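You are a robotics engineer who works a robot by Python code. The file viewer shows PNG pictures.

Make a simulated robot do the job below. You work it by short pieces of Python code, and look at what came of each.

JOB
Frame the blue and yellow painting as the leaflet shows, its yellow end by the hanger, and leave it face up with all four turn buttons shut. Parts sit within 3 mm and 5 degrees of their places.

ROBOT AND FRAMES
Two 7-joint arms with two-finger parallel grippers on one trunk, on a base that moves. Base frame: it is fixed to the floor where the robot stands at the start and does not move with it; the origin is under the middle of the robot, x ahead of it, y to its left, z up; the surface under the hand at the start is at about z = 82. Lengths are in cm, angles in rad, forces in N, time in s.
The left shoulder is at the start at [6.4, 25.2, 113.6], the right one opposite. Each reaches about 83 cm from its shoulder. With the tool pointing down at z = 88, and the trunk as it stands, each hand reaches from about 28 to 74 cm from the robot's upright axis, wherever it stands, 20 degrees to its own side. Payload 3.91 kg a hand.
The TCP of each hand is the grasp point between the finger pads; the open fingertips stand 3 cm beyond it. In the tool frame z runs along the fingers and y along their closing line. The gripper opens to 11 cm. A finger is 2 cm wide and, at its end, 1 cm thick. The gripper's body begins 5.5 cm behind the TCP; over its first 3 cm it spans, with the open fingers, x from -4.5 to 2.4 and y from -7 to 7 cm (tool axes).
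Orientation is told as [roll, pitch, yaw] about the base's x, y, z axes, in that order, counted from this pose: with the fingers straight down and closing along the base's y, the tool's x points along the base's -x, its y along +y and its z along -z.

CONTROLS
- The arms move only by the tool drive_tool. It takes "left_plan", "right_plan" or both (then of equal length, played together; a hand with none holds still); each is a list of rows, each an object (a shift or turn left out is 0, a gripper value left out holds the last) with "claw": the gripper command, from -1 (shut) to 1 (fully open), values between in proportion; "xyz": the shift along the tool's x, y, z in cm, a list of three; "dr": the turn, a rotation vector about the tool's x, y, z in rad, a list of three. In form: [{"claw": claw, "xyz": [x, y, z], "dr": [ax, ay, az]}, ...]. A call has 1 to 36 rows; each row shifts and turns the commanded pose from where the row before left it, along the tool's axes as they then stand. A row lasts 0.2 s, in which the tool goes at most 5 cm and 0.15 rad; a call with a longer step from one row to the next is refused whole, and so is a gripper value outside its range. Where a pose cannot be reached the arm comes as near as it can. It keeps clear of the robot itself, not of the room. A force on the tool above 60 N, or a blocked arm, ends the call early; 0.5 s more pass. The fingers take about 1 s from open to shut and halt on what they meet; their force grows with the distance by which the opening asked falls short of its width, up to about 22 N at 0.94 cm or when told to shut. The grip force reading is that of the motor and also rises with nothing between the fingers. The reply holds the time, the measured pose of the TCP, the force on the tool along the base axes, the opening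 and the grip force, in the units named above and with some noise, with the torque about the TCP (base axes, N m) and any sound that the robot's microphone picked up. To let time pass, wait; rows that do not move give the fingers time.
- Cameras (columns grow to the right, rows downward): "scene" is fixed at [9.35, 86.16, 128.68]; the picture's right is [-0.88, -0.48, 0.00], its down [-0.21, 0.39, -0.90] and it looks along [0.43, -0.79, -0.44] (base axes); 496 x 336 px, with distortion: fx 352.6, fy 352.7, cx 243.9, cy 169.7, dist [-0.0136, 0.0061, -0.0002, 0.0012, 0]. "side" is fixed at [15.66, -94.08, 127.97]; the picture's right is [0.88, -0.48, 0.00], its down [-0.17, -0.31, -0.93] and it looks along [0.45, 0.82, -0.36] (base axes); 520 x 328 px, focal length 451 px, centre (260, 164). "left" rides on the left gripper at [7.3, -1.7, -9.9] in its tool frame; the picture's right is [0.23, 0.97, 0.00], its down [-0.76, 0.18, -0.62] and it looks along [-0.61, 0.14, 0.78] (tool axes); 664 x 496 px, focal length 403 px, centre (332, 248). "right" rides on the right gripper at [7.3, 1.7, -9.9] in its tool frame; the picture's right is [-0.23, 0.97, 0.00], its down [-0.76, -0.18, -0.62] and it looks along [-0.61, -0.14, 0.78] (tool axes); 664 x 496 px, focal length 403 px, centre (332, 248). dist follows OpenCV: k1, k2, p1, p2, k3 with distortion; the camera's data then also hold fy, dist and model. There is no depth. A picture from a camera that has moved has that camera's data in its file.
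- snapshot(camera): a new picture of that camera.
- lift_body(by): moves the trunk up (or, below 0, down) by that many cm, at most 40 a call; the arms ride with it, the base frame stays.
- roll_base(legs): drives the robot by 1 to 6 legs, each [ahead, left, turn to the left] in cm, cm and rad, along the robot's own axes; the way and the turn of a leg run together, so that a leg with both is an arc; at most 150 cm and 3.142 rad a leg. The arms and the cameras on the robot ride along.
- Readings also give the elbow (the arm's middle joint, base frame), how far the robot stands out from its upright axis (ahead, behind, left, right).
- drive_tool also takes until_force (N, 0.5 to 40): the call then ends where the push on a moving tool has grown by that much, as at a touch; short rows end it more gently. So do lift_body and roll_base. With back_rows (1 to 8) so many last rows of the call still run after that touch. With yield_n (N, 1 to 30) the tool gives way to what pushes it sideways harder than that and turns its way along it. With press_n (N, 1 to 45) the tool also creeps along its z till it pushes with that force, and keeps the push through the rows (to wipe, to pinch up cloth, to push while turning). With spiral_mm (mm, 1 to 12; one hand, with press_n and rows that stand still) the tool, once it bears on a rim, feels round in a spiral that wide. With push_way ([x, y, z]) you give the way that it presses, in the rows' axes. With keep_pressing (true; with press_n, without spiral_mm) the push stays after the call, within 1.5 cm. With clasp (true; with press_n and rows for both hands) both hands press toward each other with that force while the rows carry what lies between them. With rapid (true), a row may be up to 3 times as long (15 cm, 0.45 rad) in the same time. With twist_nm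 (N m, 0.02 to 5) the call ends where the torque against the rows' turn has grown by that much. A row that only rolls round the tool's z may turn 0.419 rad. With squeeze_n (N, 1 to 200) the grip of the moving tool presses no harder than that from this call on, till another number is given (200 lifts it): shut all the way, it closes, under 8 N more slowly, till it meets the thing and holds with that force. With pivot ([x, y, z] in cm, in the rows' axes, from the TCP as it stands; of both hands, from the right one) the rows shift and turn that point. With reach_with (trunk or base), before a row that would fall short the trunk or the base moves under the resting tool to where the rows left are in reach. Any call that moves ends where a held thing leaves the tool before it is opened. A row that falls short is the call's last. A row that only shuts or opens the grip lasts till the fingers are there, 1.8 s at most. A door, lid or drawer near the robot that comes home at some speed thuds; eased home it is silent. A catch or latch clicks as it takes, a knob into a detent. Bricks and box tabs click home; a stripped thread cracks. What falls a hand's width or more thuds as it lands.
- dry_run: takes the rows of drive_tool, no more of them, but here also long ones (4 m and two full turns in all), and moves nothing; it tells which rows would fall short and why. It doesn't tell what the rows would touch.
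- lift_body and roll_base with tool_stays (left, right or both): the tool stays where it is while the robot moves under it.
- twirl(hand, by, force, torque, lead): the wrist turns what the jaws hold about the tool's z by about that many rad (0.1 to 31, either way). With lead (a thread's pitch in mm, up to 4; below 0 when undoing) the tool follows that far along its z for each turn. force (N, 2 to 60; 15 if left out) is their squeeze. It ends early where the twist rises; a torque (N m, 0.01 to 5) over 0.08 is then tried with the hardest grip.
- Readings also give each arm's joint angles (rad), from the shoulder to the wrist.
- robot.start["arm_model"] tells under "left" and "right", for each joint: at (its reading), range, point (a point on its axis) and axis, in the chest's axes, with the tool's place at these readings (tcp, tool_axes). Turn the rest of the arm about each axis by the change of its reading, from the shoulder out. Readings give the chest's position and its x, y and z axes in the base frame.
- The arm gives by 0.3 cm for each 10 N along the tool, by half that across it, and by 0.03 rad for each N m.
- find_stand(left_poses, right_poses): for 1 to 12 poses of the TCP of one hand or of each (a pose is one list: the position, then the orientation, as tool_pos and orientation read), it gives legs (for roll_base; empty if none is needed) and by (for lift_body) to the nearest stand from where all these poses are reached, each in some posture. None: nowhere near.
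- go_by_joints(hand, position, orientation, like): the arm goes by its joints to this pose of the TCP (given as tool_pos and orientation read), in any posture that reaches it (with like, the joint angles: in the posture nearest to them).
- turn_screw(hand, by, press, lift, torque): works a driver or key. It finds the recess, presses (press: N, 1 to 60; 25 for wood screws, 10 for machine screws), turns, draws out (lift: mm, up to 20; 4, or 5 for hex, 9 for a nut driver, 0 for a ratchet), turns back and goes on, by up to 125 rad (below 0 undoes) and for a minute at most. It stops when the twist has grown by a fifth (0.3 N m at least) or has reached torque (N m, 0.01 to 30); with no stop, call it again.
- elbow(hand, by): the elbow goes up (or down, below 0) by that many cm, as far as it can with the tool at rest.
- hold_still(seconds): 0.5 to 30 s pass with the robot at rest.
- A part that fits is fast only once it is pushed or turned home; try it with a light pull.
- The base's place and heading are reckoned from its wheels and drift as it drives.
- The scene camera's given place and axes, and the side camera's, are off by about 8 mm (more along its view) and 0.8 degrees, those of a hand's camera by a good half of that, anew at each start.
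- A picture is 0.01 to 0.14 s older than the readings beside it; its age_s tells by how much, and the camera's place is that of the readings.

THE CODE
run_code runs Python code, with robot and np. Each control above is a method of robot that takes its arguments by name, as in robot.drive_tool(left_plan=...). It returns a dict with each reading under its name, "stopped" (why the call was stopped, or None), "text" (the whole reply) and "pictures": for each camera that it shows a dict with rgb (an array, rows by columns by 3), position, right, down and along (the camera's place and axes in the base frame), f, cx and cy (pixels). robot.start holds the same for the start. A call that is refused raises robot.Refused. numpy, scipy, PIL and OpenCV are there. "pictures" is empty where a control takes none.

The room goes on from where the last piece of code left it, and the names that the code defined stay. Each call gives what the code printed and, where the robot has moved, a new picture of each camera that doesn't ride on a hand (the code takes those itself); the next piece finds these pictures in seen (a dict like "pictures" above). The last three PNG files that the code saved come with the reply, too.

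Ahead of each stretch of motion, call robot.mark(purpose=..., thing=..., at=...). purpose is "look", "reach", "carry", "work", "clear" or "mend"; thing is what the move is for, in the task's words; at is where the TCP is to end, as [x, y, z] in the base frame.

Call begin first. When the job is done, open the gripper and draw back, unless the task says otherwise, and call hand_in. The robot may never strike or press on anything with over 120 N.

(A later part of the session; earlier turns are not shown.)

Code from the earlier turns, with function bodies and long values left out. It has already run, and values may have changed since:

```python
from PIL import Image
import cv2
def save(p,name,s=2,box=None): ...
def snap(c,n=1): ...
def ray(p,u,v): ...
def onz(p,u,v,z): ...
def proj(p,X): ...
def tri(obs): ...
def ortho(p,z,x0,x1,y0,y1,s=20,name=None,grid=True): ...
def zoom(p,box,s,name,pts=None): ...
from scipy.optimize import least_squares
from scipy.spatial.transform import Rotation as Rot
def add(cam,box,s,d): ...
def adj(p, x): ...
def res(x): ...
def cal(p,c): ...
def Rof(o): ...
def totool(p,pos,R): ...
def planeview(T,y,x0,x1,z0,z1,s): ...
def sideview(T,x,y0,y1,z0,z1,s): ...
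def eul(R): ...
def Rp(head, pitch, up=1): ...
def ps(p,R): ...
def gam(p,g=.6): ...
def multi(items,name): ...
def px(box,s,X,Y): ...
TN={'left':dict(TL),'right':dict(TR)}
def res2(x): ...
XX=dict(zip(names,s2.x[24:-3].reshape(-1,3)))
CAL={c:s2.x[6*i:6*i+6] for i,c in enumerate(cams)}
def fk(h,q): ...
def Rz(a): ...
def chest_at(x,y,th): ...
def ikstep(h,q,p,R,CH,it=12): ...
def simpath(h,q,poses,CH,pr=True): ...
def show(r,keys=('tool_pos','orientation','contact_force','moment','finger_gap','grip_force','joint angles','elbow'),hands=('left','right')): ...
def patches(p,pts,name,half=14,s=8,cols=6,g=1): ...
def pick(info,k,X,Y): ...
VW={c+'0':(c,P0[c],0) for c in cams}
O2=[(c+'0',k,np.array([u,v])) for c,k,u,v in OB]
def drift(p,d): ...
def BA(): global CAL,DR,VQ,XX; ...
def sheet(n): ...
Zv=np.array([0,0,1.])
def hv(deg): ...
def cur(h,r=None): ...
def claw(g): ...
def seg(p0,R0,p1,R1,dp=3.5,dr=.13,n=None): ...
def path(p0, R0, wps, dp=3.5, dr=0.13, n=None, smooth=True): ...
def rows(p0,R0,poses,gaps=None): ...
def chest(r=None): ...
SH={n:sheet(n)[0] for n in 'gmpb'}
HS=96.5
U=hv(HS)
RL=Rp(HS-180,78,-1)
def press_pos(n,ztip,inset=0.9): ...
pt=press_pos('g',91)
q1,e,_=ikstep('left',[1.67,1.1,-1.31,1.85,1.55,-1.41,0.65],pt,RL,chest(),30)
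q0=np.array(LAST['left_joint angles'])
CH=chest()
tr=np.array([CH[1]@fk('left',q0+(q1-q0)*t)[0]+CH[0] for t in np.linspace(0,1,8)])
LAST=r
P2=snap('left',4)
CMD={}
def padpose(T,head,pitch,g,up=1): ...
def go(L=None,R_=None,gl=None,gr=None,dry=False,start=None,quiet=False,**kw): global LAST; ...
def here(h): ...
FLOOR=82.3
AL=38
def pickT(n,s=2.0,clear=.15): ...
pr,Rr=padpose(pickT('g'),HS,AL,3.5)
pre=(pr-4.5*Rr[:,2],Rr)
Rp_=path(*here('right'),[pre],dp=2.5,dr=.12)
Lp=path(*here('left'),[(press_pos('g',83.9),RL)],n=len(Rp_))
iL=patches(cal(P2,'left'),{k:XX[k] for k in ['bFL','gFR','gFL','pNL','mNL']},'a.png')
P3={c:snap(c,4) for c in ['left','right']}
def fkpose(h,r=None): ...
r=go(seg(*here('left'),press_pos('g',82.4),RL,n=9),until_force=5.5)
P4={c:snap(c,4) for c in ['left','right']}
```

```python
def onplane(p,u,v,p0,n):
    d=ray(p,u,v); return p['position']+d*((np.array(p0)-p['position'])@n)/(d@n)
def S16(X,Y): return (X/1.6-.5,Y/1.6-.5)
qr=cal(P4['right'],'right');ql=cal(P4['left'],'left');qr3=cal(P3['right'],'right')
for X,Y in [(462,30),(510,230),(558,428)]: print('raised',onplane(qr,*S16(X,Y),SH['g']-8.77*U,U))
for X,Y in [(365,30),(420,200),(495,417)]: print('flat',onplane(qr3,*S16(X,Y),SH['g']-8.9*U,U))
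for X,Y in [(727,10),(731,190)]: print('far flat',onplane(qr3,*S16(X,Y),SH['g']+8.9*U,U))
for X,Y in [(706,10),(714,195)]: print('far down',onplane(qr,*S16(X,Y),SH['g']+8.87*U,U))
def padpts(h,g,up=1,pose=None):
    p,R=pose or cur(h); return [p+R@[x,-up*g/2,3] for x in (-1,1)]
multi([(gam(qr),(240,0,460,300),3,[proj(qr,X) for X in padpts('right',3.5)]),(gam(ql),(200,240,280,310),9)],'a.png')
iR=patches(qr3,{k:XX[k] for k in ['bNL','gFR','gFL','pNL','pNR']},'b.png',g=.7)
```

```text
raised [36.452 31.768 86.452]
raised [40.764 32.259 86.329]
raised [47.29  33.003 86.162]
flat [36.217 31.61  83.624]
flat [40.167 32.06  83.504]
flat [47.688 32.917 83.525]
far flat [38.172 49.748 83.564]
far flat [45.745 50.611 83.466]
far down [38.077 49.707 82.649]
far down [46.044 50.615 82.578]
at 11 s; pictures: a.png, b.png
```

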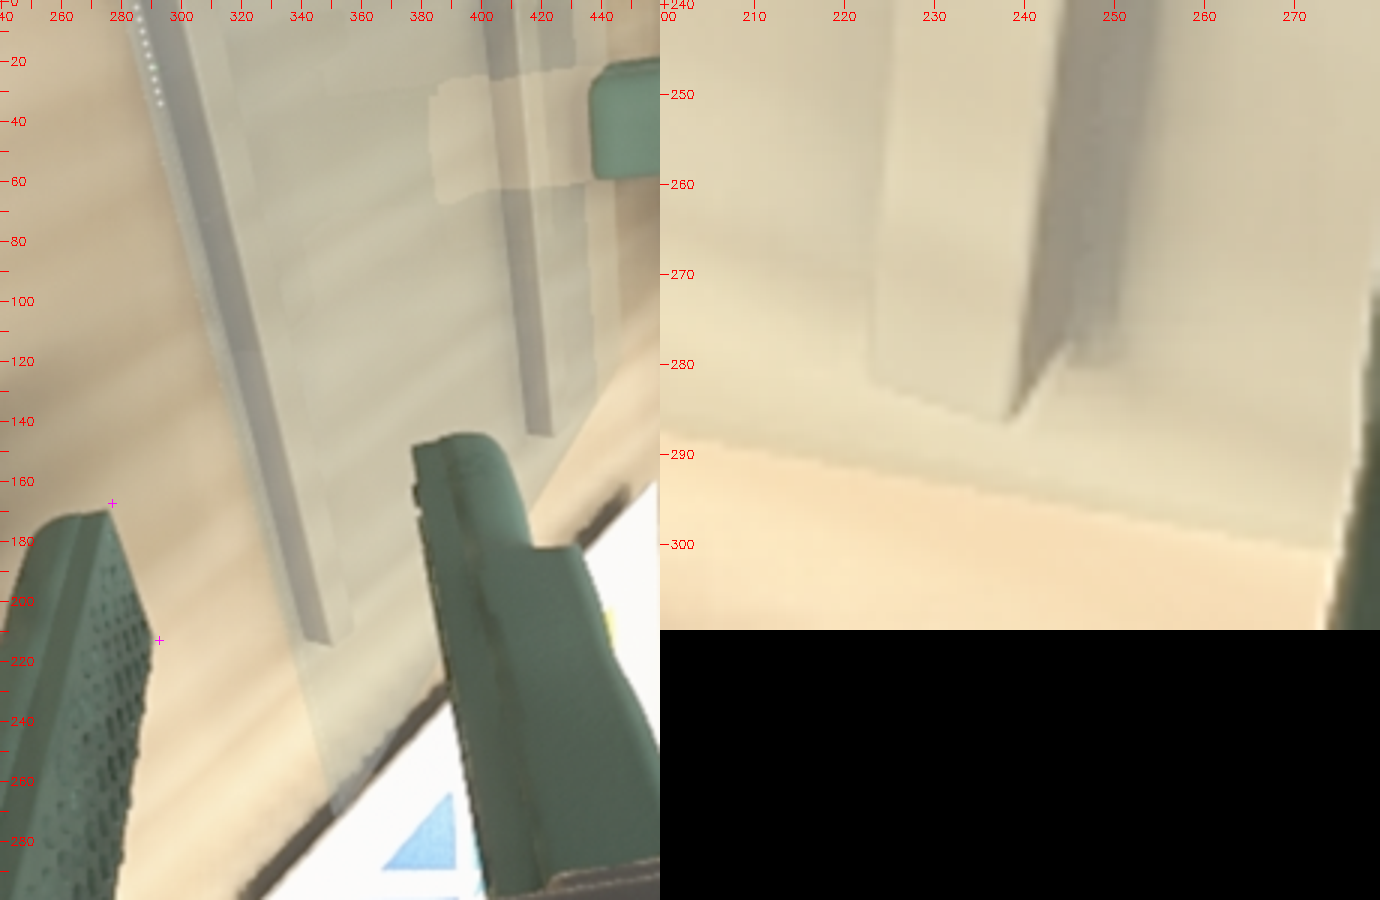

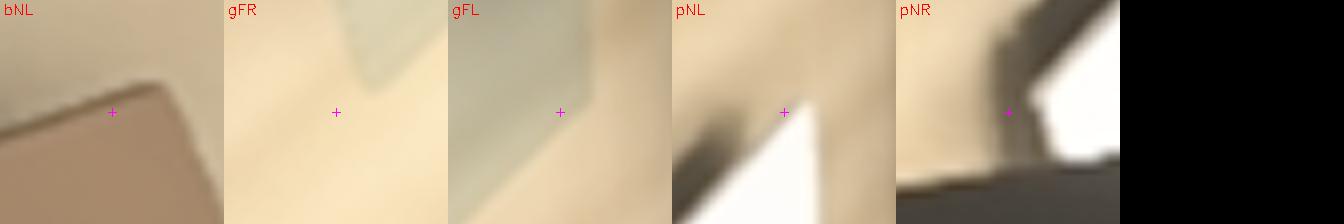

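```python
VW['left2']=('left',P2,1);VW['right3']=('right',P3['right'],1)
for k,xy in dict(bFL=(116,123),gFR=(333,121),gFL=(566,123),pNL=(790,118),mNL=(1015,124)).items(): O2.append(('left2',k,pick(iL,k,*xy)))
for k,xy in dict(bNL=(162,86),gFR=(375,95),gFL=(595,97),pNL=(812,96),pNR=(1030,93)).items(): O2.append(('right3',k,pick(iR,k,*xy)))
BA()
for k in sorted(XX): print(k,XX[k])
for n in 'gmpb': print(n,sheet(n))
for v,k,uv in O2:
    e=proj(VQ[v],XX[k])-uv
    if np.abs(e).max()>.9: print(v,k,e)
qr=cal(P4['right'],'right')
SH={n:sheet(n)[0] for n in 'gmpb'}
for X,Y in [(462,30),(510,230),(558,428)]: print('raised',onplane(qr,*S16(X,Y),SH['g']-8.6*U,U))
for X,Y in [(706,10),(714,195)]: print('far down',onplane(qr,*S16(X,Y),SH['g']+8.87*U,U))
print([proj(qr,X) for X in padpts('right',3.5)])
p,R=cur('left');print([proj(qr,p+R@[x,-1,3]) for x in (-1,1)])
```

```text
49.57628058607405 [[-0.216 -0.13   0.356 -0.004 -0.008  0.005]
 [ 0.125 -0.077 -1.103  0.001  0.003  0.008]
 [ 0.078 -0.141  0.28   0.001 -0.008 -0.005]
 [ 0.031  0.282 -0.096  0.001 -0.001 -0.006]] [0.973 2.9   5.577] [-0.042 -0.277 -0.005]
bFL [48.455 30.274 83.442]
bFR [50.47  12.541 83.428]
bNL [35.871 28.817 83.437]
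bNR [37.871 11.153 83.432]
fFL [73.831  4.356 83.504]
fNL [52.425 -0.417 83.509]
fNLb [52.431 -0.432 82.106]
fNR [ 56.152 -16.939  83.52 ]
fNRb [ 56.207 -16.942  82.115]
gFL [45.977 50.717 83.37 ]
gFR [48.001 32.95  83.359]
gNL [33.386 49.234 83.306]
gNR [35.409 31.551 83.334]
iFR [64.316 16.193 83.34 ]
iNR [55.5   15.21  83.326]
kFL [73.058  3.166 84.314]
kFR [ 76.276 -11.313  84.332]
kNL [53.578 -1.181 84.322]
kNR [ 56.845 -15.683  84.35 ]
mFL [64.456 31.818 83.344]
mFR [66.473 14.076 83.337]
mNL [51.842 30.389 83.315]
mNR [53.862 12.665 83.326]
notch [ 52.93  -15.711  82.063]
pFL [62.108 52.614 83.354]
pFR [64.195 34.882 83.339]
pNL [49.434 51.191 83.341]
pNR [51.401 33.384 83.307]
g (array([40.693, 41.113, 83.342]), np.float64(17.839690126986905), np.float64(12.673698448267789), np.float64(96.51291973992262))
m (array([59.158, 22.237, 83.33 ]), np.float64(17.84732476018469), np.float64(12.692027445537487), np.float64(96.49262071676861))
p (array([56.785, 43.018, 83.335]), np.float64(17.88480653052962), np.float64(12.81708860634489), np.float64(96.5081960355586))
b (array([43.167, 20.696, 83.435]), np.float64(17.81203314744422), np.float64(12.671533678088919), np.float64(96.47076481539975))
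side0 mNL [-1.569  0.252]
raised [36.451 31.974 86.222]
raised [40.901 32.481 86.094]
raised [47.637 33.249 85.922]
far down [38.072 49.742 82.658]
far down [46.085 50.655 82.588]
[array([293.176, 211.653]), array([277.615, 166.082])]
[array([436.813,  60.32 ]), array([434.922,  27.837])]
at 11 s; pictures: none, as the robot has not moved
```

```python
FLOOR=82.45; S_=2.6
def edgepose(E,head,pitch,s,g,up=1,clear=0):
    R=Rp(head,pitch,up); return padpose(np.array(E)+s*R[:,2]-clear*up*R[:,1],head,pitch,g,up)
def arcE(piv,head,phi,L=17.8): return piv+L*(-np.cos(np.radians(phi))*hv(head)+np.sin(np.radians(phi))*Zv)
piv=SH['g']+8.87*U; piv[2]=FLOOR
print(arcE(piv,HS,11.2))
CMD['right']=(np.array([41.99,28.87,89.49]),cur('right')[1])
tgt=edgepose(arcE(piv,HS,11.2),HS,AL,S_,3.5,clear=.2)
robot.mark(purpose='reach',thing='glass',at=[float(v) for v in tgt[0]])
go(None,seg(*here('right'),*tgt,n=4))
P5=snap('right',4);qr=cal(P5,'right')
Vv=hv(HS-90)
zoom(gam(qr),(0,0,664,400),2,'r.png',[proj(qr,arcE(piv,HS,11.2)+k*Vv) for k in (-6.35,-3,0,3,6.35)])
```

```text
[41.666 32.577 85.907]
right t 12.1 pos [41.64 33.25 87.44] err [0.046 0.038 0.065] [-0.004  0.001  0.001] F [-0.1, 0.3, 0.2] M [0.01, 0.0, 0.02] gap 3.49 0.1 q [ 1.49  0.2  -1.32  1.59 -1.87  0.82 -1.87]
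STOP None ["right joints allow a turn about the tool's z of: [4.887, -1.222]"]
at 12 s; pictures: scene, side, r.png
```

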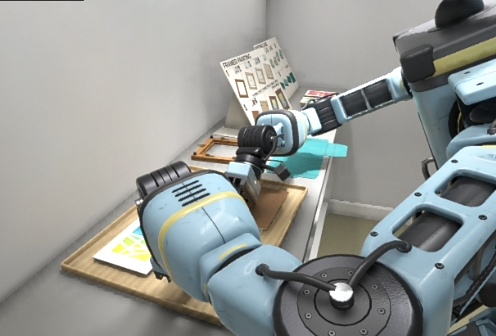

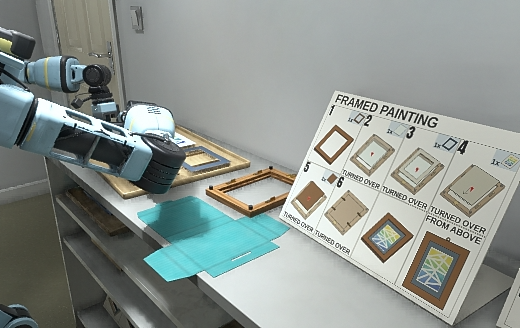

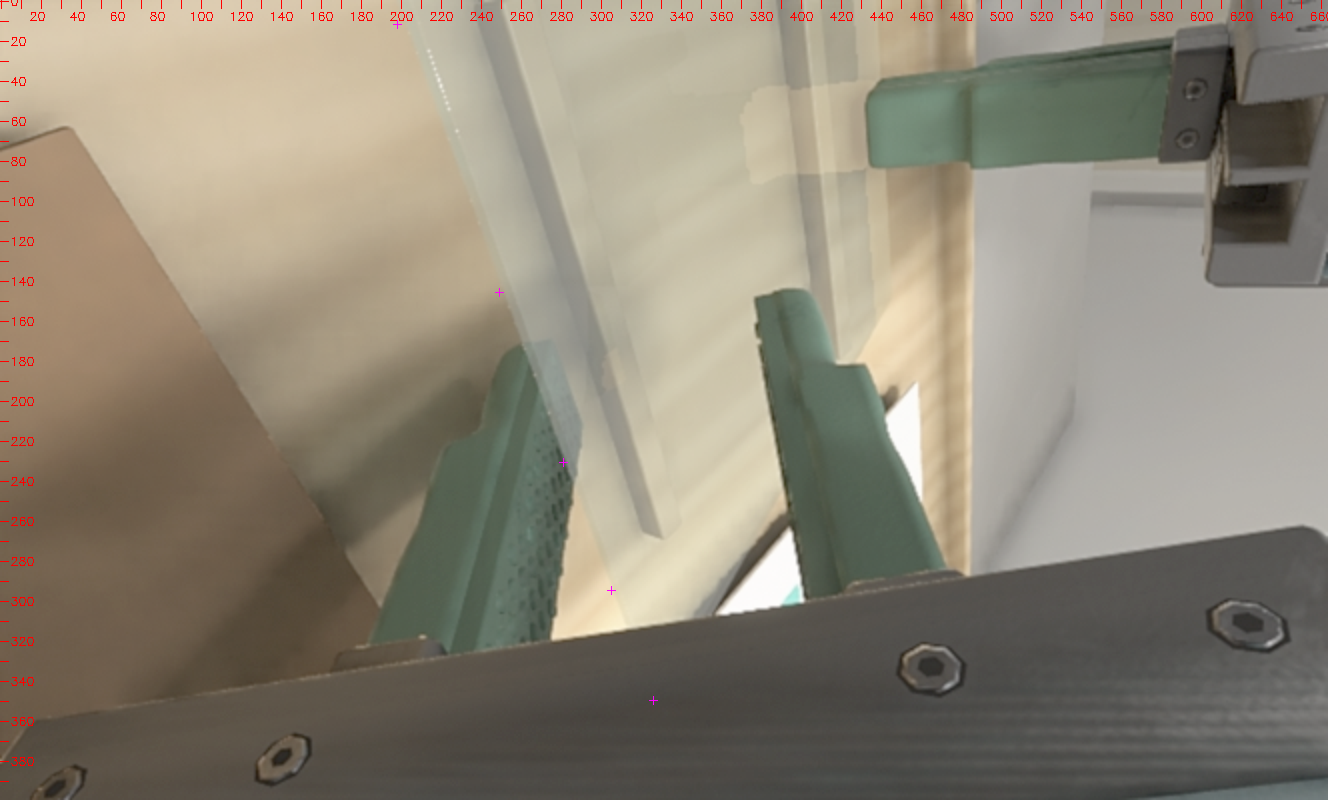

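```python
def raise_and_pinch(piv,up,s,thick):
    pl,Rl=here('left')
    dz=[.15,.7,2,3.5,5,6.5,7.5,8,8]
    Lp=[(pl+Zv*d+U*d*.2,Rl) for d in dz]
    fin=AL+.6-np.degrees(np.arcsin((1.75-thick/2)/17.8))
    Rp_=[edgepose(arcE(piv,HS,ph),HS,AL,s,3.5,up) for ph in [11.1,11.4,13,16,20,24,28,31,fin]]
    # last pose: the shut jaws' middle lies on the sheet
    Rp_[-1]=edgepose(arcE(piv,HS,AL+.6),HS,AL,s,thick,up)
    go(Lp,Rp_,None,None)
    return go(None,[Rp_[-1]]*3,None,0)
robot.mark(purpose='reach',thing='glass',at=[float(v) for v in edgepose(arcE(piv,HS,AL+.6),HS,AL,S_,.2)[0]])
raise_and_pinch(piv,1,S_,.2)
P6={c:snap(c,4) for c in ['left','right']};qr=cal(P6['right'],'right')
def inhand(pose,s,y=0,L=17.8,W=12.7):
    p,R=pose; return [p+R@[x,y,z] for x,z in [(W/2,3-s),(W/2,3-s+L),(-W/2,3-s+L),(-W/2,3-s),(0,3-s+L),(3,3-s)]]
zoom(gam(qr),(0,0,664,400),2,'r.png',[proj(qr,X) for X in inhand(cur('right'),S_)])
ql=cal(P6['left'],'left');zoom(ql,(0,0,664,400),2,'l.png',[proj(ql,X) for X in inhand(cur('right'),S_)])
```

```text
left t 14.2 pos [39.75 51.15 93.83] err [-0.059  0.05  -0.08 ] [0. 0. 0.] F [0.3, 0.1, -1.0] M [0.03, -0.01, -0.05] gap 0.0 17.3 q [ 1.69  1.11 -1.16  1.84  1.62 -1.58  0.65]
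right t 14.2 pos [41.32 35.87 93.94] err [0.027 0.018 0.06 ] [-0.003 -0.001  0.001] F [-0.4, 0.4, -0.2] M [-0.03, 0.0, -0.01] gap 3.47 0.1 q [ 1.6   0.12 -1.28  1.59 -1.86  0.9  -1.76]
STOP None ["left joints allow a turn about the tool's z of: [3.491, -2.269]", "right joints allow a turn about the tool's z of: [4.712, -1.222]"]
right t 15.4 pos [41.33 35.87 93.94] err [0.037 0.018 0.06 ] [-0.003  0.001  0.001] F [0.2, 0.5, -0.4] M [0.08, 0.04, -0.02] gap 0.08 22.2 q [ 1.6   0.12 -1.28  1.59 -1.86  0.9  -1.76]
STOP None ["right joints allow a turn about the tool's z of: [4.712, -1.222]"]
at 15 s; pictures: scene, side, r.png, l.png
```

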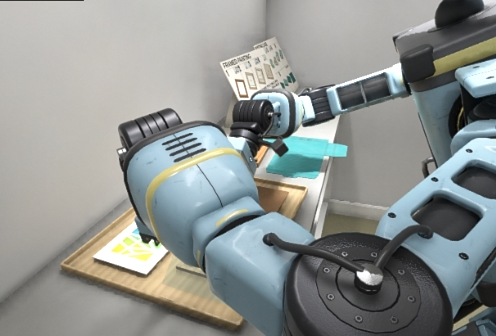

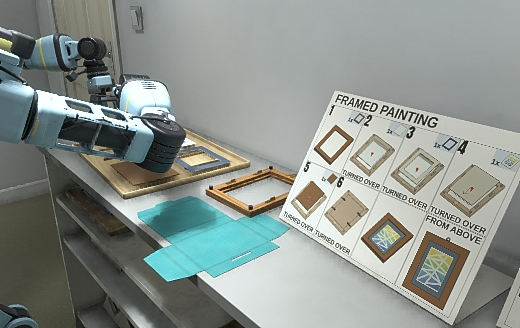

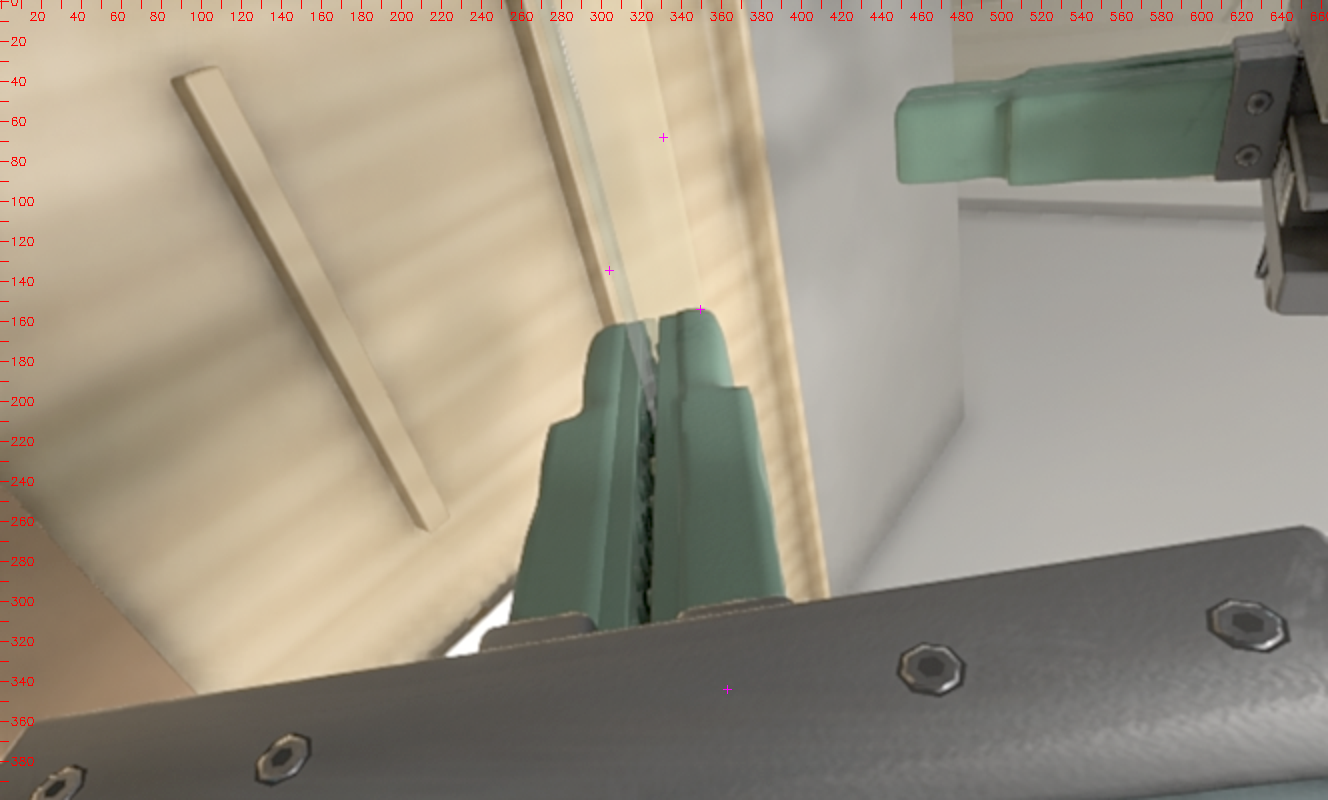

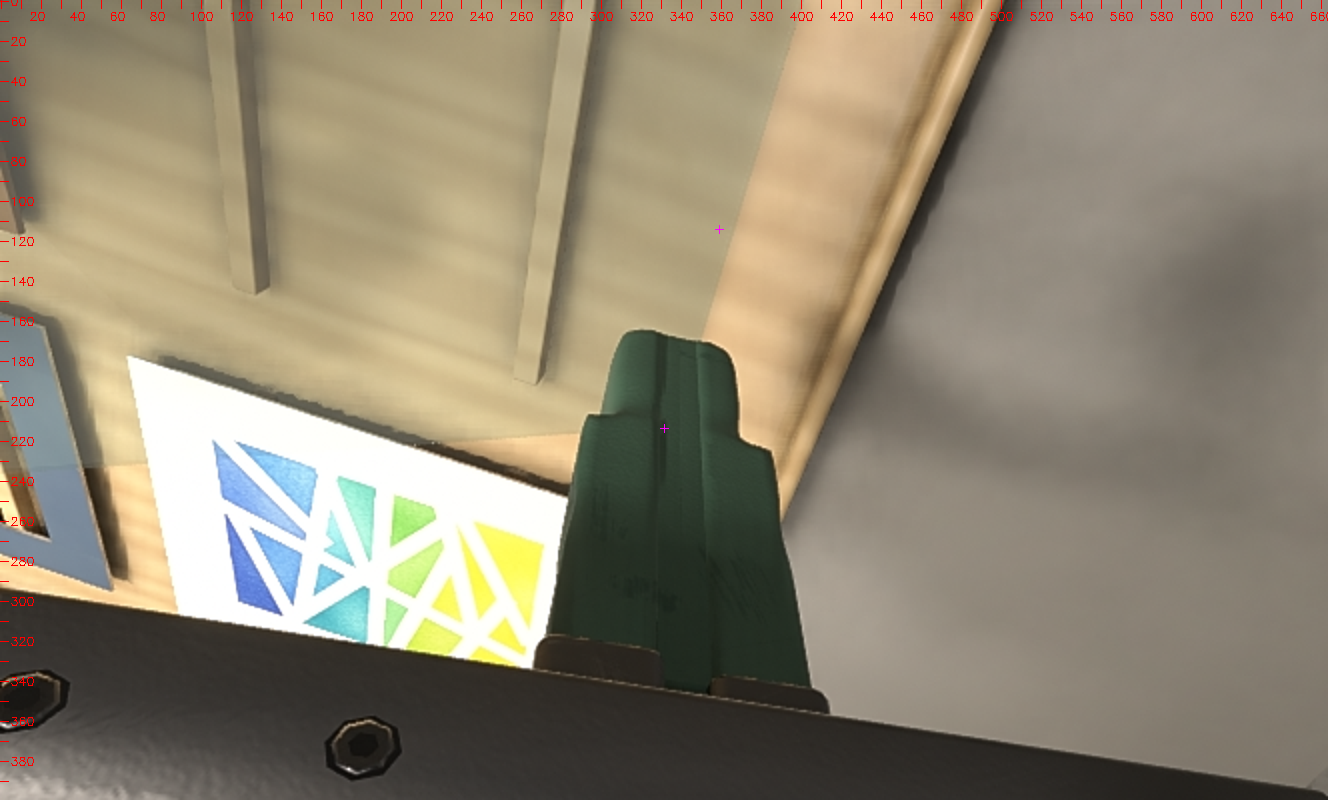

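```python
p,R=cur('right')
for X,Y in [(795,30),(750,182),(703,335),(0,470),(140,463),(450,441),(575,432)]:
    print(R.T@(onplane(ql,X/2-.5,Y/2-.5,p,R[:,1])-p))
K=np.array([XX[k] for k in ['kNL','kNR','kFR','kFL']]);FCn=K.mean(0);d=(K[2]+K[3]-K[0]-K[1])/2;HF=np.degrees(np.arctan2(d[1],d[0]));w=(K[0]+K[3]-K[1]-K[2])/2
print(FCn,HF,np.degrees(np.arctan2(w[1],w[0]))-90,np.linalg.norm(d),np.linalg.norm(w))
ZT=83.52
def fp(a,b,z=None): 
    X=FCn+a*hv(HF)+b*hv(HF+90); X[2]=ZT if z is None else z; return X
def fortho(p,z,s=40,A=12.5,B=10,lines=True,g=.8):
    a=np.arange(A,-A,-1/s);b=np.arange(B,-B,-1/s);Aa,Bb=np.meshgrid(a,b,indexing='ij')
    G=FCn*[1,1,0]+Aa[...,None]*hv(HF)+Bb[...,None]*hv(HF+90)+z*Zv
    uv=proj(p,G).astype(np.float32); uv[((G-p['position'])@p['along'])<0]=-10
    im=cv2.remap(gam(p,g)['rgb'],uv[...,0],uv[...,1],cv2.INTER_CUBIC)
    if lines:
        for (x,y) in [(9.0,6.45),(10.95,8.4)]:
            for sx in (1,-1):
                for sy in (1,-1):
                    for (aa,bb) in [(sx*x,sy*y),(sx*x,0),(0,sy*y)]: cv2.drawMarker(im,(int(round((B-bb)*s)),int(round((A-aa)*s))),(0,0,255),0,9,1)
    return im
Image.fromarray(np.hstack([fortho(VQ['right0'],ZT),fortho(VQ['right1'],ZT)])).save('a.png')
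```

```text
[ 4.715  0.    18.718]
[ 1.261  0.    18.701]
[-3.115  0.    18.623]
[-6.05  0.    2.1 ]
[-6.147  0.     4.597]
[-6.203  0.    11.623]
[-6.227 -0.    15.23 ]
[64.939 -6.252 84.329] 12.627115954617667 12.611804675655222 19.937690307027996 14.84877729955385
at 15 s; pictures: a.png
```

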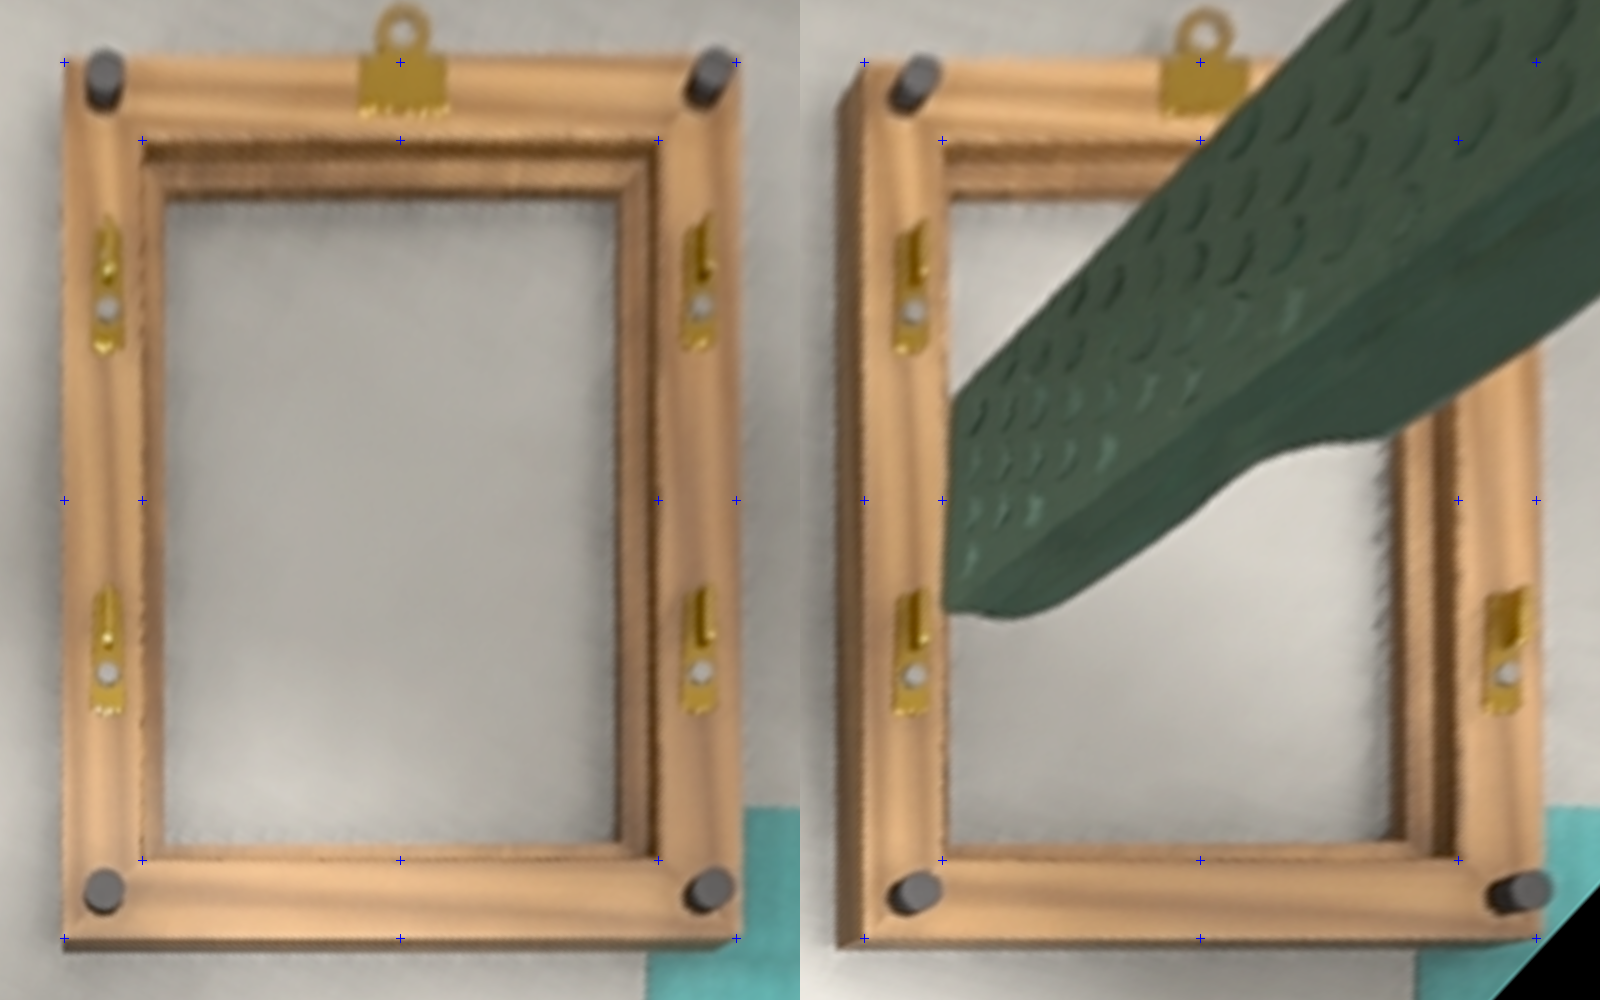

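```python
FCn=fp(.04,-.05); Fa=hv(HF);Fb=hv(HF+90)
def camat(h,p,R):
    T=adj(TN[h],CAL[h]);q=dict(T);q['position']=p+R@T['position']
    for k in ['right','down','along']:q[k]=R@T[k]
    q['cx']=331.5;q['cy']=247.5;return q
shL=chest()[1]@np.array([2,25.2,0])+chest()[0]
tp=np.array([fp(9,6.45),fp(9,-6.45),fp(-2,6.45),fp(9,0)])
def cost(x):
    p=x[:3];R=Rot.from_rotvec(x[3:]).as_matrix()@RL;q=camat('left',p,R);uv=proj(q,tp)
    c=np.sum(np.maximum(0,[35,25]-uv)**2)/100+np.sum(np.maximum(0,uv-[280,275])**2)/100
    c+=max(0,np.linalg.norm(p-19*R[:,2]-shL)-61.5)**2*3
    d=q['position']-tp[0]; c+=.15*np.linalg.norm(d)+2*abs(d@Fb/d[2])
    c+=max(0,92-(p+3*R[:,2])[2])**2+max(0,12-np.linalg.norm(q['position']-[50,-1,99]))**2+max(0,14-(p-FCn)@Fb)**2
    return c+1.5*np.linalg.norm(x[3:])**2
from scipy.optimize import minimize
o=minimize(cost,[64,12,95,-.2,-.2,0],method='Nelder-Mead',options=dict(maxiter=4000));VIEW=(o.x[:3],Rot.from_rotvec(o.x[3:]).as_matrix()@RL)
q=camat('left',*VIEW);print(o.x,o.fun,q['position'],proj(q,tp),proj(q,fp(-9,6.45)),VIEW[0]-19*VIEW[1][:,2])
def placepose(a,b,z,pitch,zf,xf=0,yf=-.1,yaw=0):
    # far bottom edge's middle, at (xf,yf,zf) in the tool, goes to frame point (a,b,z)
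    R=Rp(HF,pitch,1)@Rot.from_rotvec([0,yaw,0]).as_matrix(); return fp(a,b,z)-R@[xf,yf,zf],R
hov=placepose(8.5,0,ZT+.7,30,18.6,.1)
p,R=here('right')
Rp_=path(p,R,[(p+[0,-1.5,4.5],R),(np.array([48,12,98.5]),Rp(55,33)),(hov[0]+[-.5,1,3.5],hov[1]),hov],dp=3,dr=.1)
pl,Rl=here('left');n=len(Rp_);Lp=[(pl,Rl)]*5+path(pl,Rl,[((pl+VIEW[0])/2+[0,2,3],Rot.from_rotvec(o.x[3:]/2).as_matrix()@RL),VIEW],n=n-5)
print(n,min(np.linalg.norm(l[0]+3*l[1][:,2]-(r_[0]+r_[1]@[x,0,z])) for l,r_ in zip(Lp,Rp_) for x in (-6.3,0,6.3) for z in (0,6,12,18.6)))
go(Lp,Rp_,dry=True)
```

```text
[61.401  8.792 94.734 -0.171 -0.167  0.003] 5.657709739584327 [ 52.638   9.92  103.041] [[270.181 196.675]
 [126.876 144.46 ]
 [265.897  24.924]
 [194.747 169.19 ]] [ 261.012 -170.906] [ 57.918  15.791 112.051]
20 4.392772878495572
every row is in reach
at 15 s; pictures: scene, side
```

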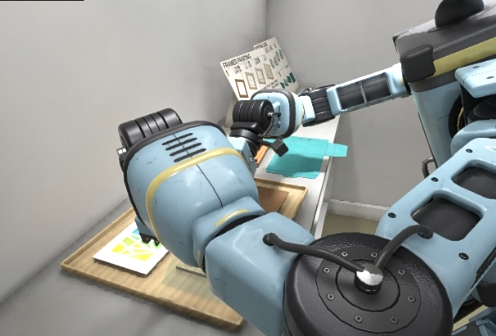

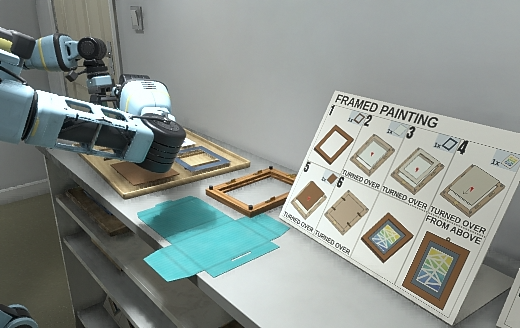

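```python
robot.mark(purpose='carry',thing='glass',at=[float(v) for v in hov[0]])
go(Lp,Rp_)
def look(n=4):
    global qr,ql,PL,PR
    PL=snap('left',n);PR=snap('right',n);ql=cal(PL,'left');qr=cal(PR,'right')
def sheetpts(pose,zf,xf,y=0,yaw=0):
    p,R=pose;M=Rot.from_rotvec([0,yaw,0]).as_matrix()
    return [p+R@(np.array([xf,y,zf])+M@[x,0,z]) for x,z in [(6.35,0),(0,0),(-6.35,0),(6.35,-5),(-6.35,-5),(6.35,-10),(-6.35,-10),(6.35,-17.8),(-6.35,-17.8),(3,-17.8)]]
def framepts(): return [fp(a,b) for a in (9,3,-3,-9) for b in (6.45,-6.45)]+[fp(9,0),fp(-9,0)]+[fp(a,b) for a in (11,-11) for b in (8.45,-8.45)]
look()
pts=sheetpts(cur('right'),18.6,.1)+framepts()
zoom(gam(ql,.8),(20,0,350,280),4,'l.png',[proj(ql,X) for X in pts]);zoom(gam(qr,.8),(100,0,430,300),4,'r.png',[proj(qr,X) for X in pts])
```

```text
left t 20.0 pos [61.    9.   94.85] err [-0.401  0.208  0.116] [ 0.003  0.    -0.001] F [0.2, -0.6, 0.1] M [-0.02, -0.01, 0.02] gap 0.0 17.2 q [ 1.87 -0.15 -1.26  0.81  1.37 -1.31  0.83]
right t 20.0 pos [57.49 -7.98 93.9 ] err [-0.146  0.062  0.293] [-0.004 -0.003 -0.002] F [0.6, 0.1, -0.3] M [-0.08, 0.05, 0.01] gap 0.08 21.7 q [ 1.14  1.05 -0.88  2.2  -2.86  1.1  -0.48]
STOP None ["left joints allow a turn about the tool's z of: [3.84, -2.269]", "right joints allow a turn about the tool's z of: [4.014, -2.618]"]
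at 20 s; pictures: scene, side, l.png, r.png
```

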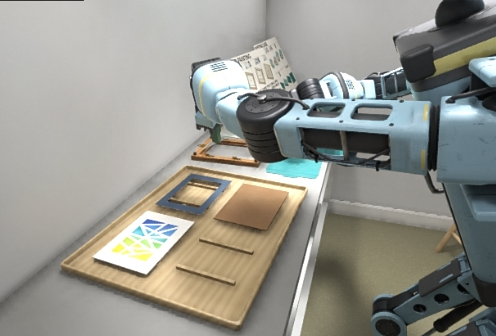

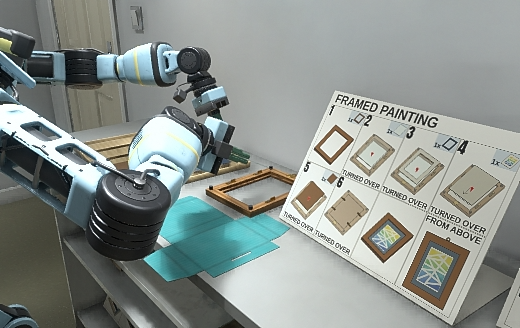

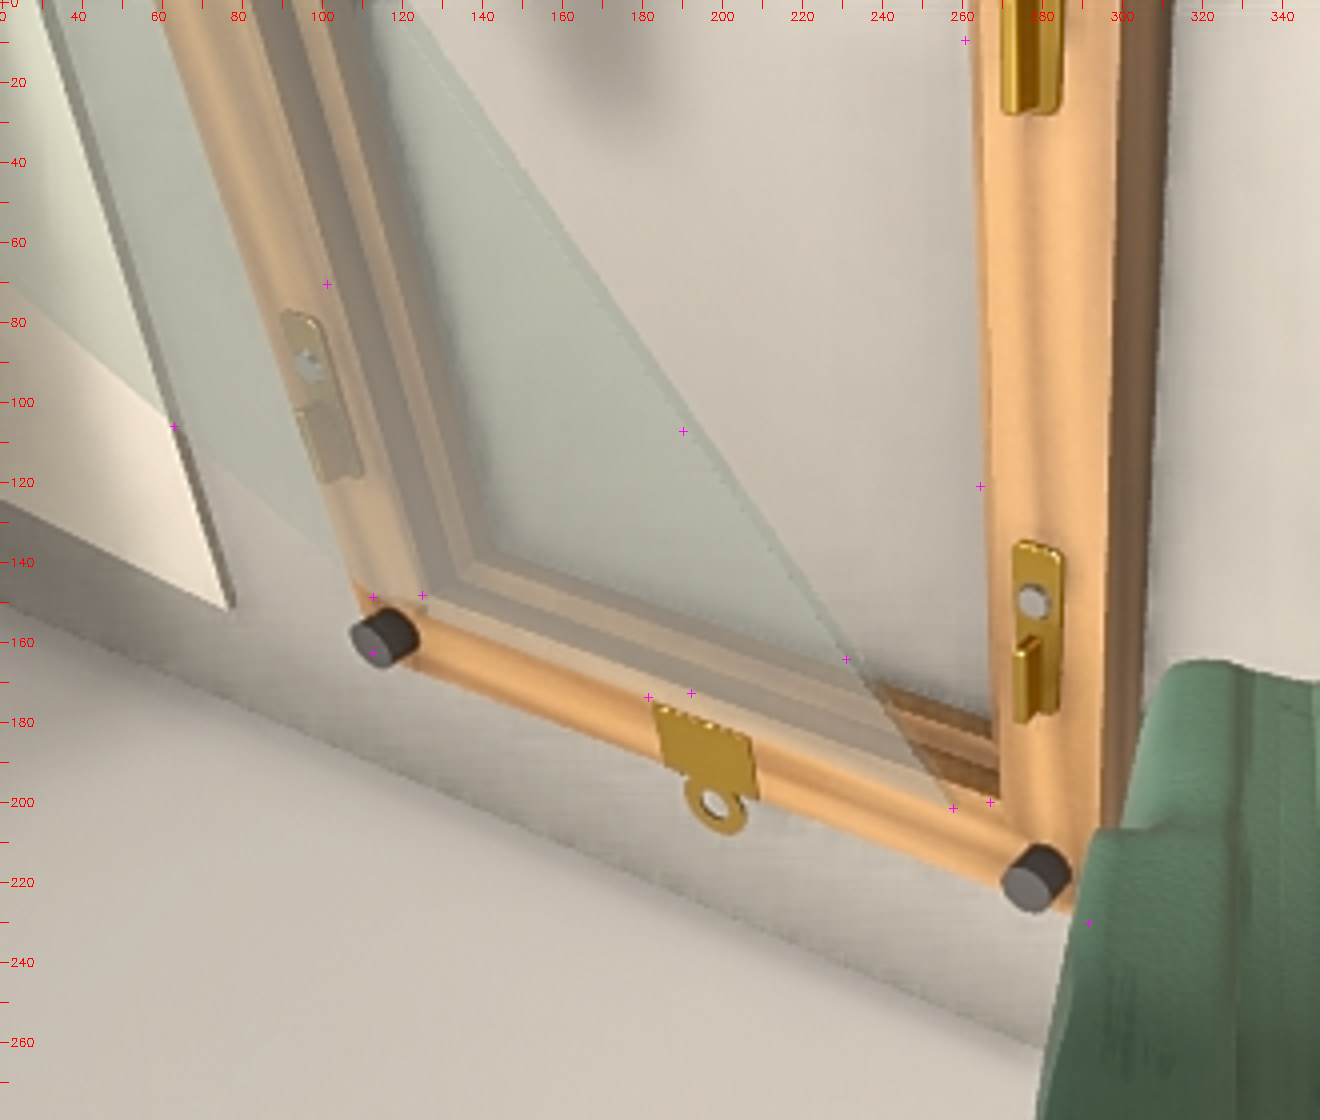

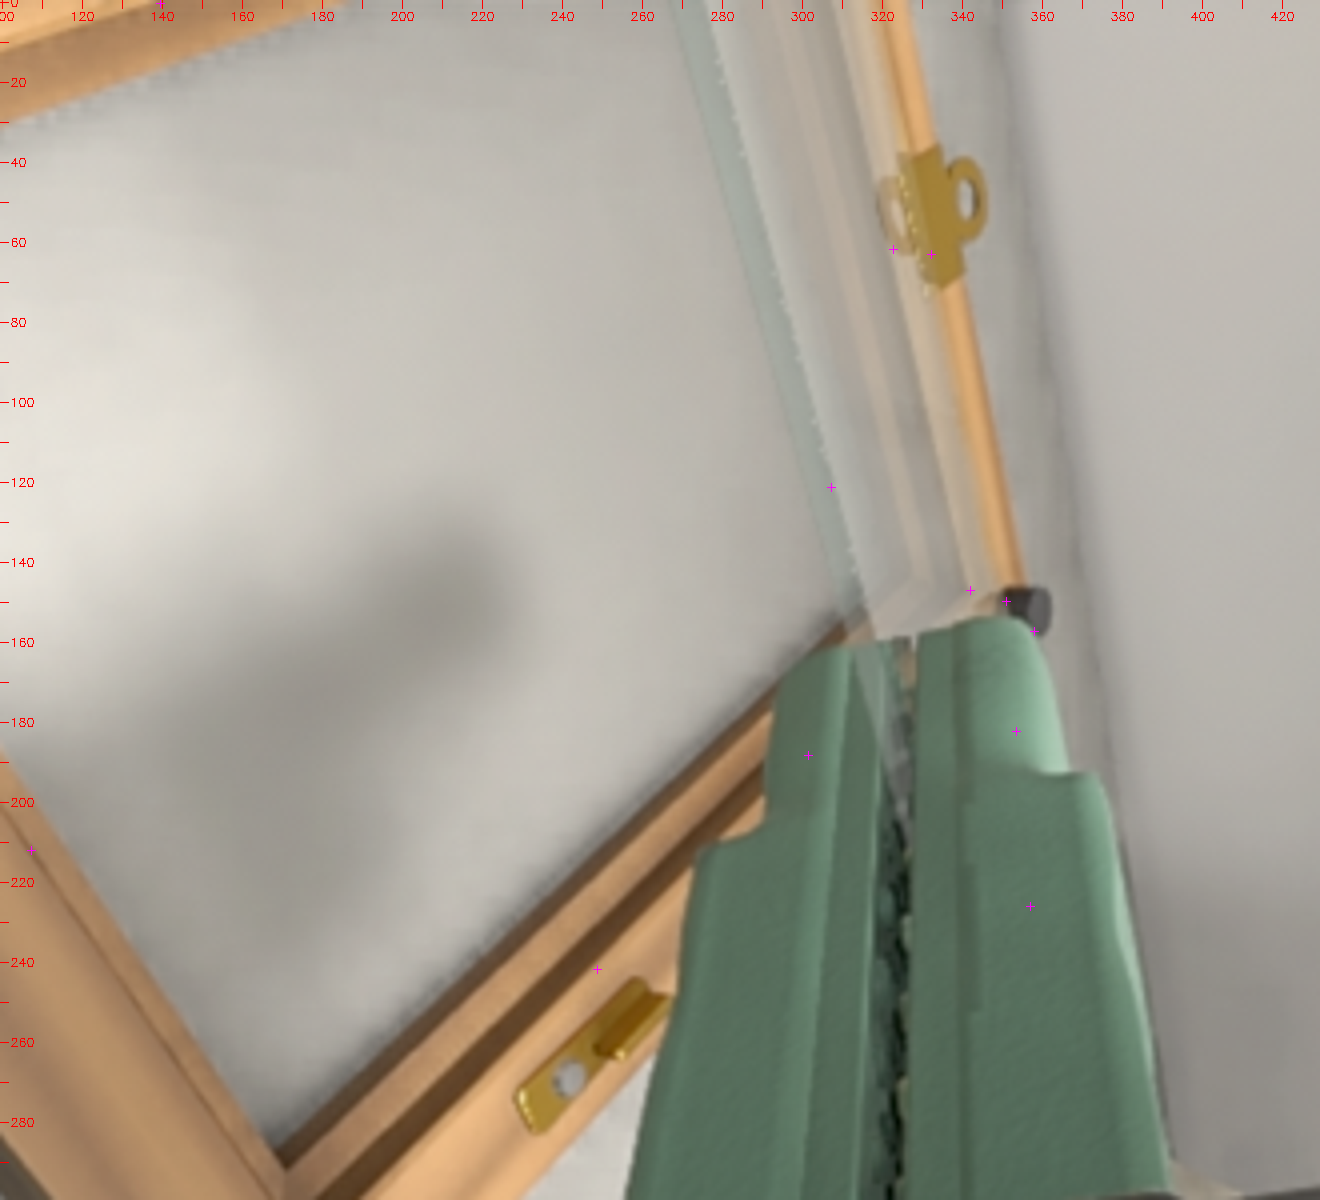

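```python
def lres(q,A,B,uv):
    # pixel distance of uv from the image of the line A-B
    n=np.cross(A-q['position'],B-q['position']);a,b,c=n@q['right'],n@q['down'],n@q['along']
    return (a*(uv[0]-q['cx'])+b*(uv[1]-q['cy'])+c*q['f'])/np.hypot(a,b)
def moved(q,c,x):
    M=Rot.from_rotvec(x[3:]).as_matrix();o=dict(q);o['position']=c+M@(q['position']-c)+x[:3]
    for k in ['right','down','along']:o[k]=M@q[k]
    return o
DIM=np.array([9,6.45,11,8.45])
def fline(k,D):
    a,b=(D[0],D[1]) if k[0]=='r' else (D[2],D[3])
    return {'L':(fp(-a,b),fp(a,b)),'R':(fp(-a,-b),fp(a,-b)),'F':(fp(a,-b),fp(a,b)),'N':(fp(-a,-b),fp(-a,b))}[k[1]]
def fitsheet(obs,zf,xf,th,sD=.04,ss=(.2,.15,.3,.01,.015,.004)):
    p,R=cur('right');pl=cur('left')[0]
    def model(x):
        qs={'l':moved(ql,pl,x[:6]),'r':moved(qr,p,x[6:12])}
        R2=Rot.from_rotvec(x[9:12]).as_matrix()@R;p2=p+x[6:9]
        Rs=R2@Rot.from_rotvec(x[15:18]).as_matrix();o=p2+R2@(np.array([xf,0,zf])+x[12:15])
        return qs,o,Rs,DIM+x[18:22]
    def f(x,v=False):
        qs,o,Rs,D=model(x);r=[]
        for c,k,uv in obs:
            if k[0] in 'ro': e=[lres(qs[c],*fline(k,D),uv)]
            elif k[0]=='k': e=proj(qs[c],fp((1 if k[1]=='F' else -1)*(D[0]+D[2])/2,(1 if k[2]=='L' else -1)*(D[1]+D[3])/2,ZT+.8))-uv
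            else:
                y=th/2*(1 if k[2]=='t' else -1)
                A,B={'L':([6.35,y,0],[6.35,y,-17.8]),'R':([-6.35,y,0],[-6.35,y,-17.8]),'F':([6.35,y,0],[-6.35,y,0]),'N':([6.35,y,-17.8],[-6.35,y,-17.8])}[k[1]]
                e=[lres(qs[c],o+Rs@A,o+Rs@B,uv)]
            if v and np.abs(e).max()>.7: print(c,k,np.round(e,1))
            r+=list(np.array(e)/.4)
        yg=x[13]+x[15]*(zf-2)
        return np.r_[r,x[:12]/([.12]*3+[.004]*3+[.12]*3+[.004]*3),x[12:18]/ss,x[18:22]/sD,yg/.04]
    so=least_squares(f,np.zeros(22),loss='soft_l1',x_scale='jac');f(so.x,True);qs,o,Rs,D=model(so.x)
    print('cost',so.cost,'camL',so.x[:6],'camR',so.x[6:12],'\ninhand',so.x[12:18],'D',D)
    F=np.stack([Fa,Fb,Zv]);cs=[F@(o+Rs@[x,-th/2,z]-fp(0,0)) for x,z in [(6.35,0),(-6.35,0),(6.35,-17.8),(-6.35,-17.8)]]
    print('bottom corners FL FR NL NR\n',np.array(cs))
    return o+Rs@[0,-th/2,0],Rs,qs,D
def OBS(c,box,s,d): return [(c,k,px(box,s,*xy)) for k,l in d.items() for xy in l]
obs=OBS('l',(20,0),4,dict(rL=[(1001,799),(984,100)],oL=[(1119,50),(1100,800)],oR=[(165,10),(353,580)],rR=[(250,10),(428,590)],rF=[(925,768),(1001,799)],oF=[(420,670),(1000,888)],kFL=[(1030,886)],kFR=[(376,644)],sLb=[(409,5),(955,806)],sFt=[(430,611),(900,790),(952,810)],sRt=[(30,305),(172,423),(330,555)]))
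obs+=OBS('r',(100,0),4,dict(rR=[(335,1195),(760,792)],rN=[(5,805),(280,1180)],oF=[(906,5),(1025,580)],kFR=[(1039,609)],rL=[(0,57),(150,5)],rF=[(833,5),(965,560)],sFt=[(879,5),(945,320),(1003,580)],sNt=[(706,5),(860,570)],sNb=[(673,5),(845,610)]))
o,Rs,qs,D=fitsheet(obs,18.6,.1,.2)
# depth of the ledge
for X,Y in [(300,1195),(760,762)]: print('wall foot',onplane(qs['r'],*px((100,0),4,X,Y),fp(0,-D[1]),Fb))
print('wall foot',onplane(qs['l'],*px((20,0),4,295,10),fp(0,-D[1]),Fb),onplane(qs['l'],*px((20,0),4,990,768),fp(D[0],0),Fa))
pts=[o+Rs@[x,y,z] for x in (6.35,-6.35) for y in (0,.2) for z in (0,-1,-2)]+[fp(a,b) for a in (D[0],7.5) for b in (D[1],-D[1])]
multi([(ql,(225,165,290,230),10,[proj(qs['l'],X) for X in pts]),(ql,(85,110,150,175),10,[proj(qs['l'],X) for X in pts])],'a.png')
```

```text
l rL [-0.8]
l oR [0.8]
l rF [-0.9]
l sLb [-1.5]
r rR [-3.4]
r rN [2.3]
cost 38.817734075874846 camL [ 0.096 -0.146  0.108  0.002  0.001 -0.001] camR [-0.039 -0.045  0.397  0.003  0.015 -0.004] 
inhand [-0.102 -0.093  0.058  0.001 -0.028 -0.001] D [ 8.964  6.461 11.026  8.441]
bottom corners FL FR NL NR
 [[ 8.4    6.236  1.015]
 [ 8.028 -6.458  1.17 ]
 [-6.891  6.794 10.109]
 [-7.263 -5.899 10.264]]
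wall foot [ 58.187 -14.437  82.685]
wall foot [ 68.784 -12.063  82.904]
wall foot [ 65.437 -12.813  82.77 ] [72.463  1.35  82.829]
at 20 s; pictures: a.png
```

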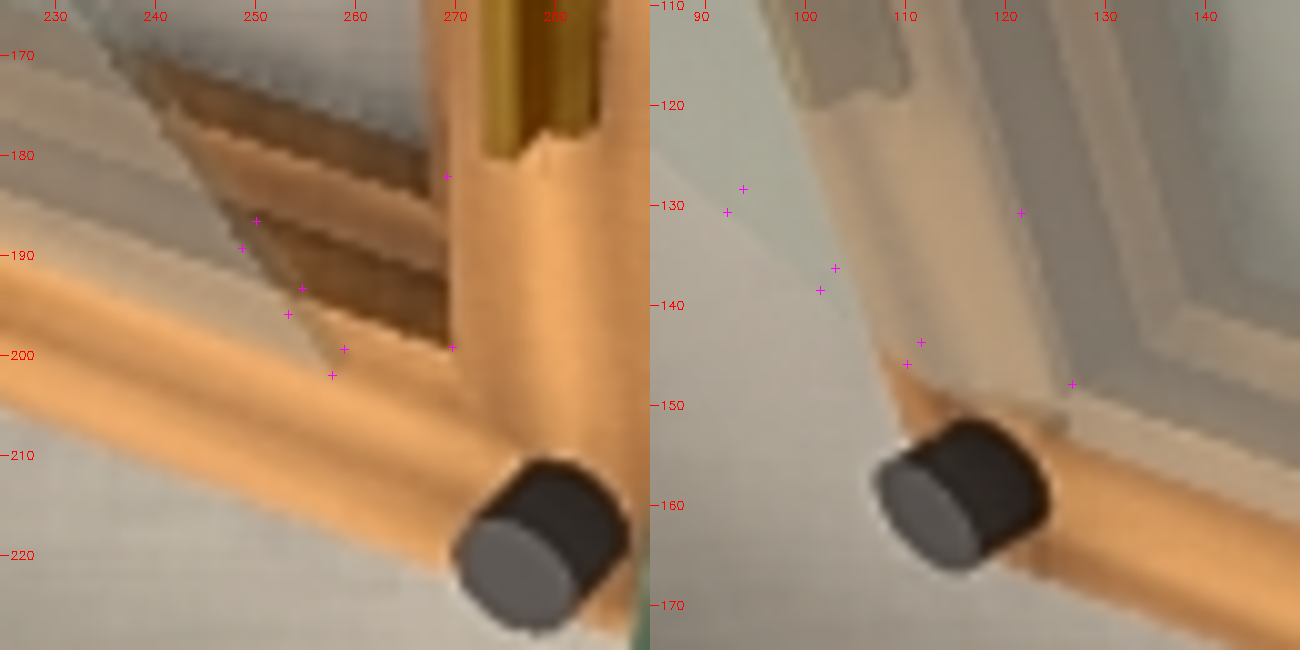

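```python
Image.fromarray(np.hstack([fortho(ql,ZT),fortho(qr,ZT)])).save('a.png')
zoom(gam(qr,.8),(0,130,330,400),4,'r.png',[proj(qr,X) for X in framepts()])
print(fkpose('right')[0]-cur('right')[0],Rot.from_matrix(fkpose('right')[1]@cur('right')[1].T).as_rotvec(), camat('right',*cur('right'))['position']-qr['position'])
```

```text
[-0.05  -0.044 -0.113] [ 0.    -0.    -0.001] [-0.093  0.071  0.111]
at 20 s; pictures: a.png, r.png
```

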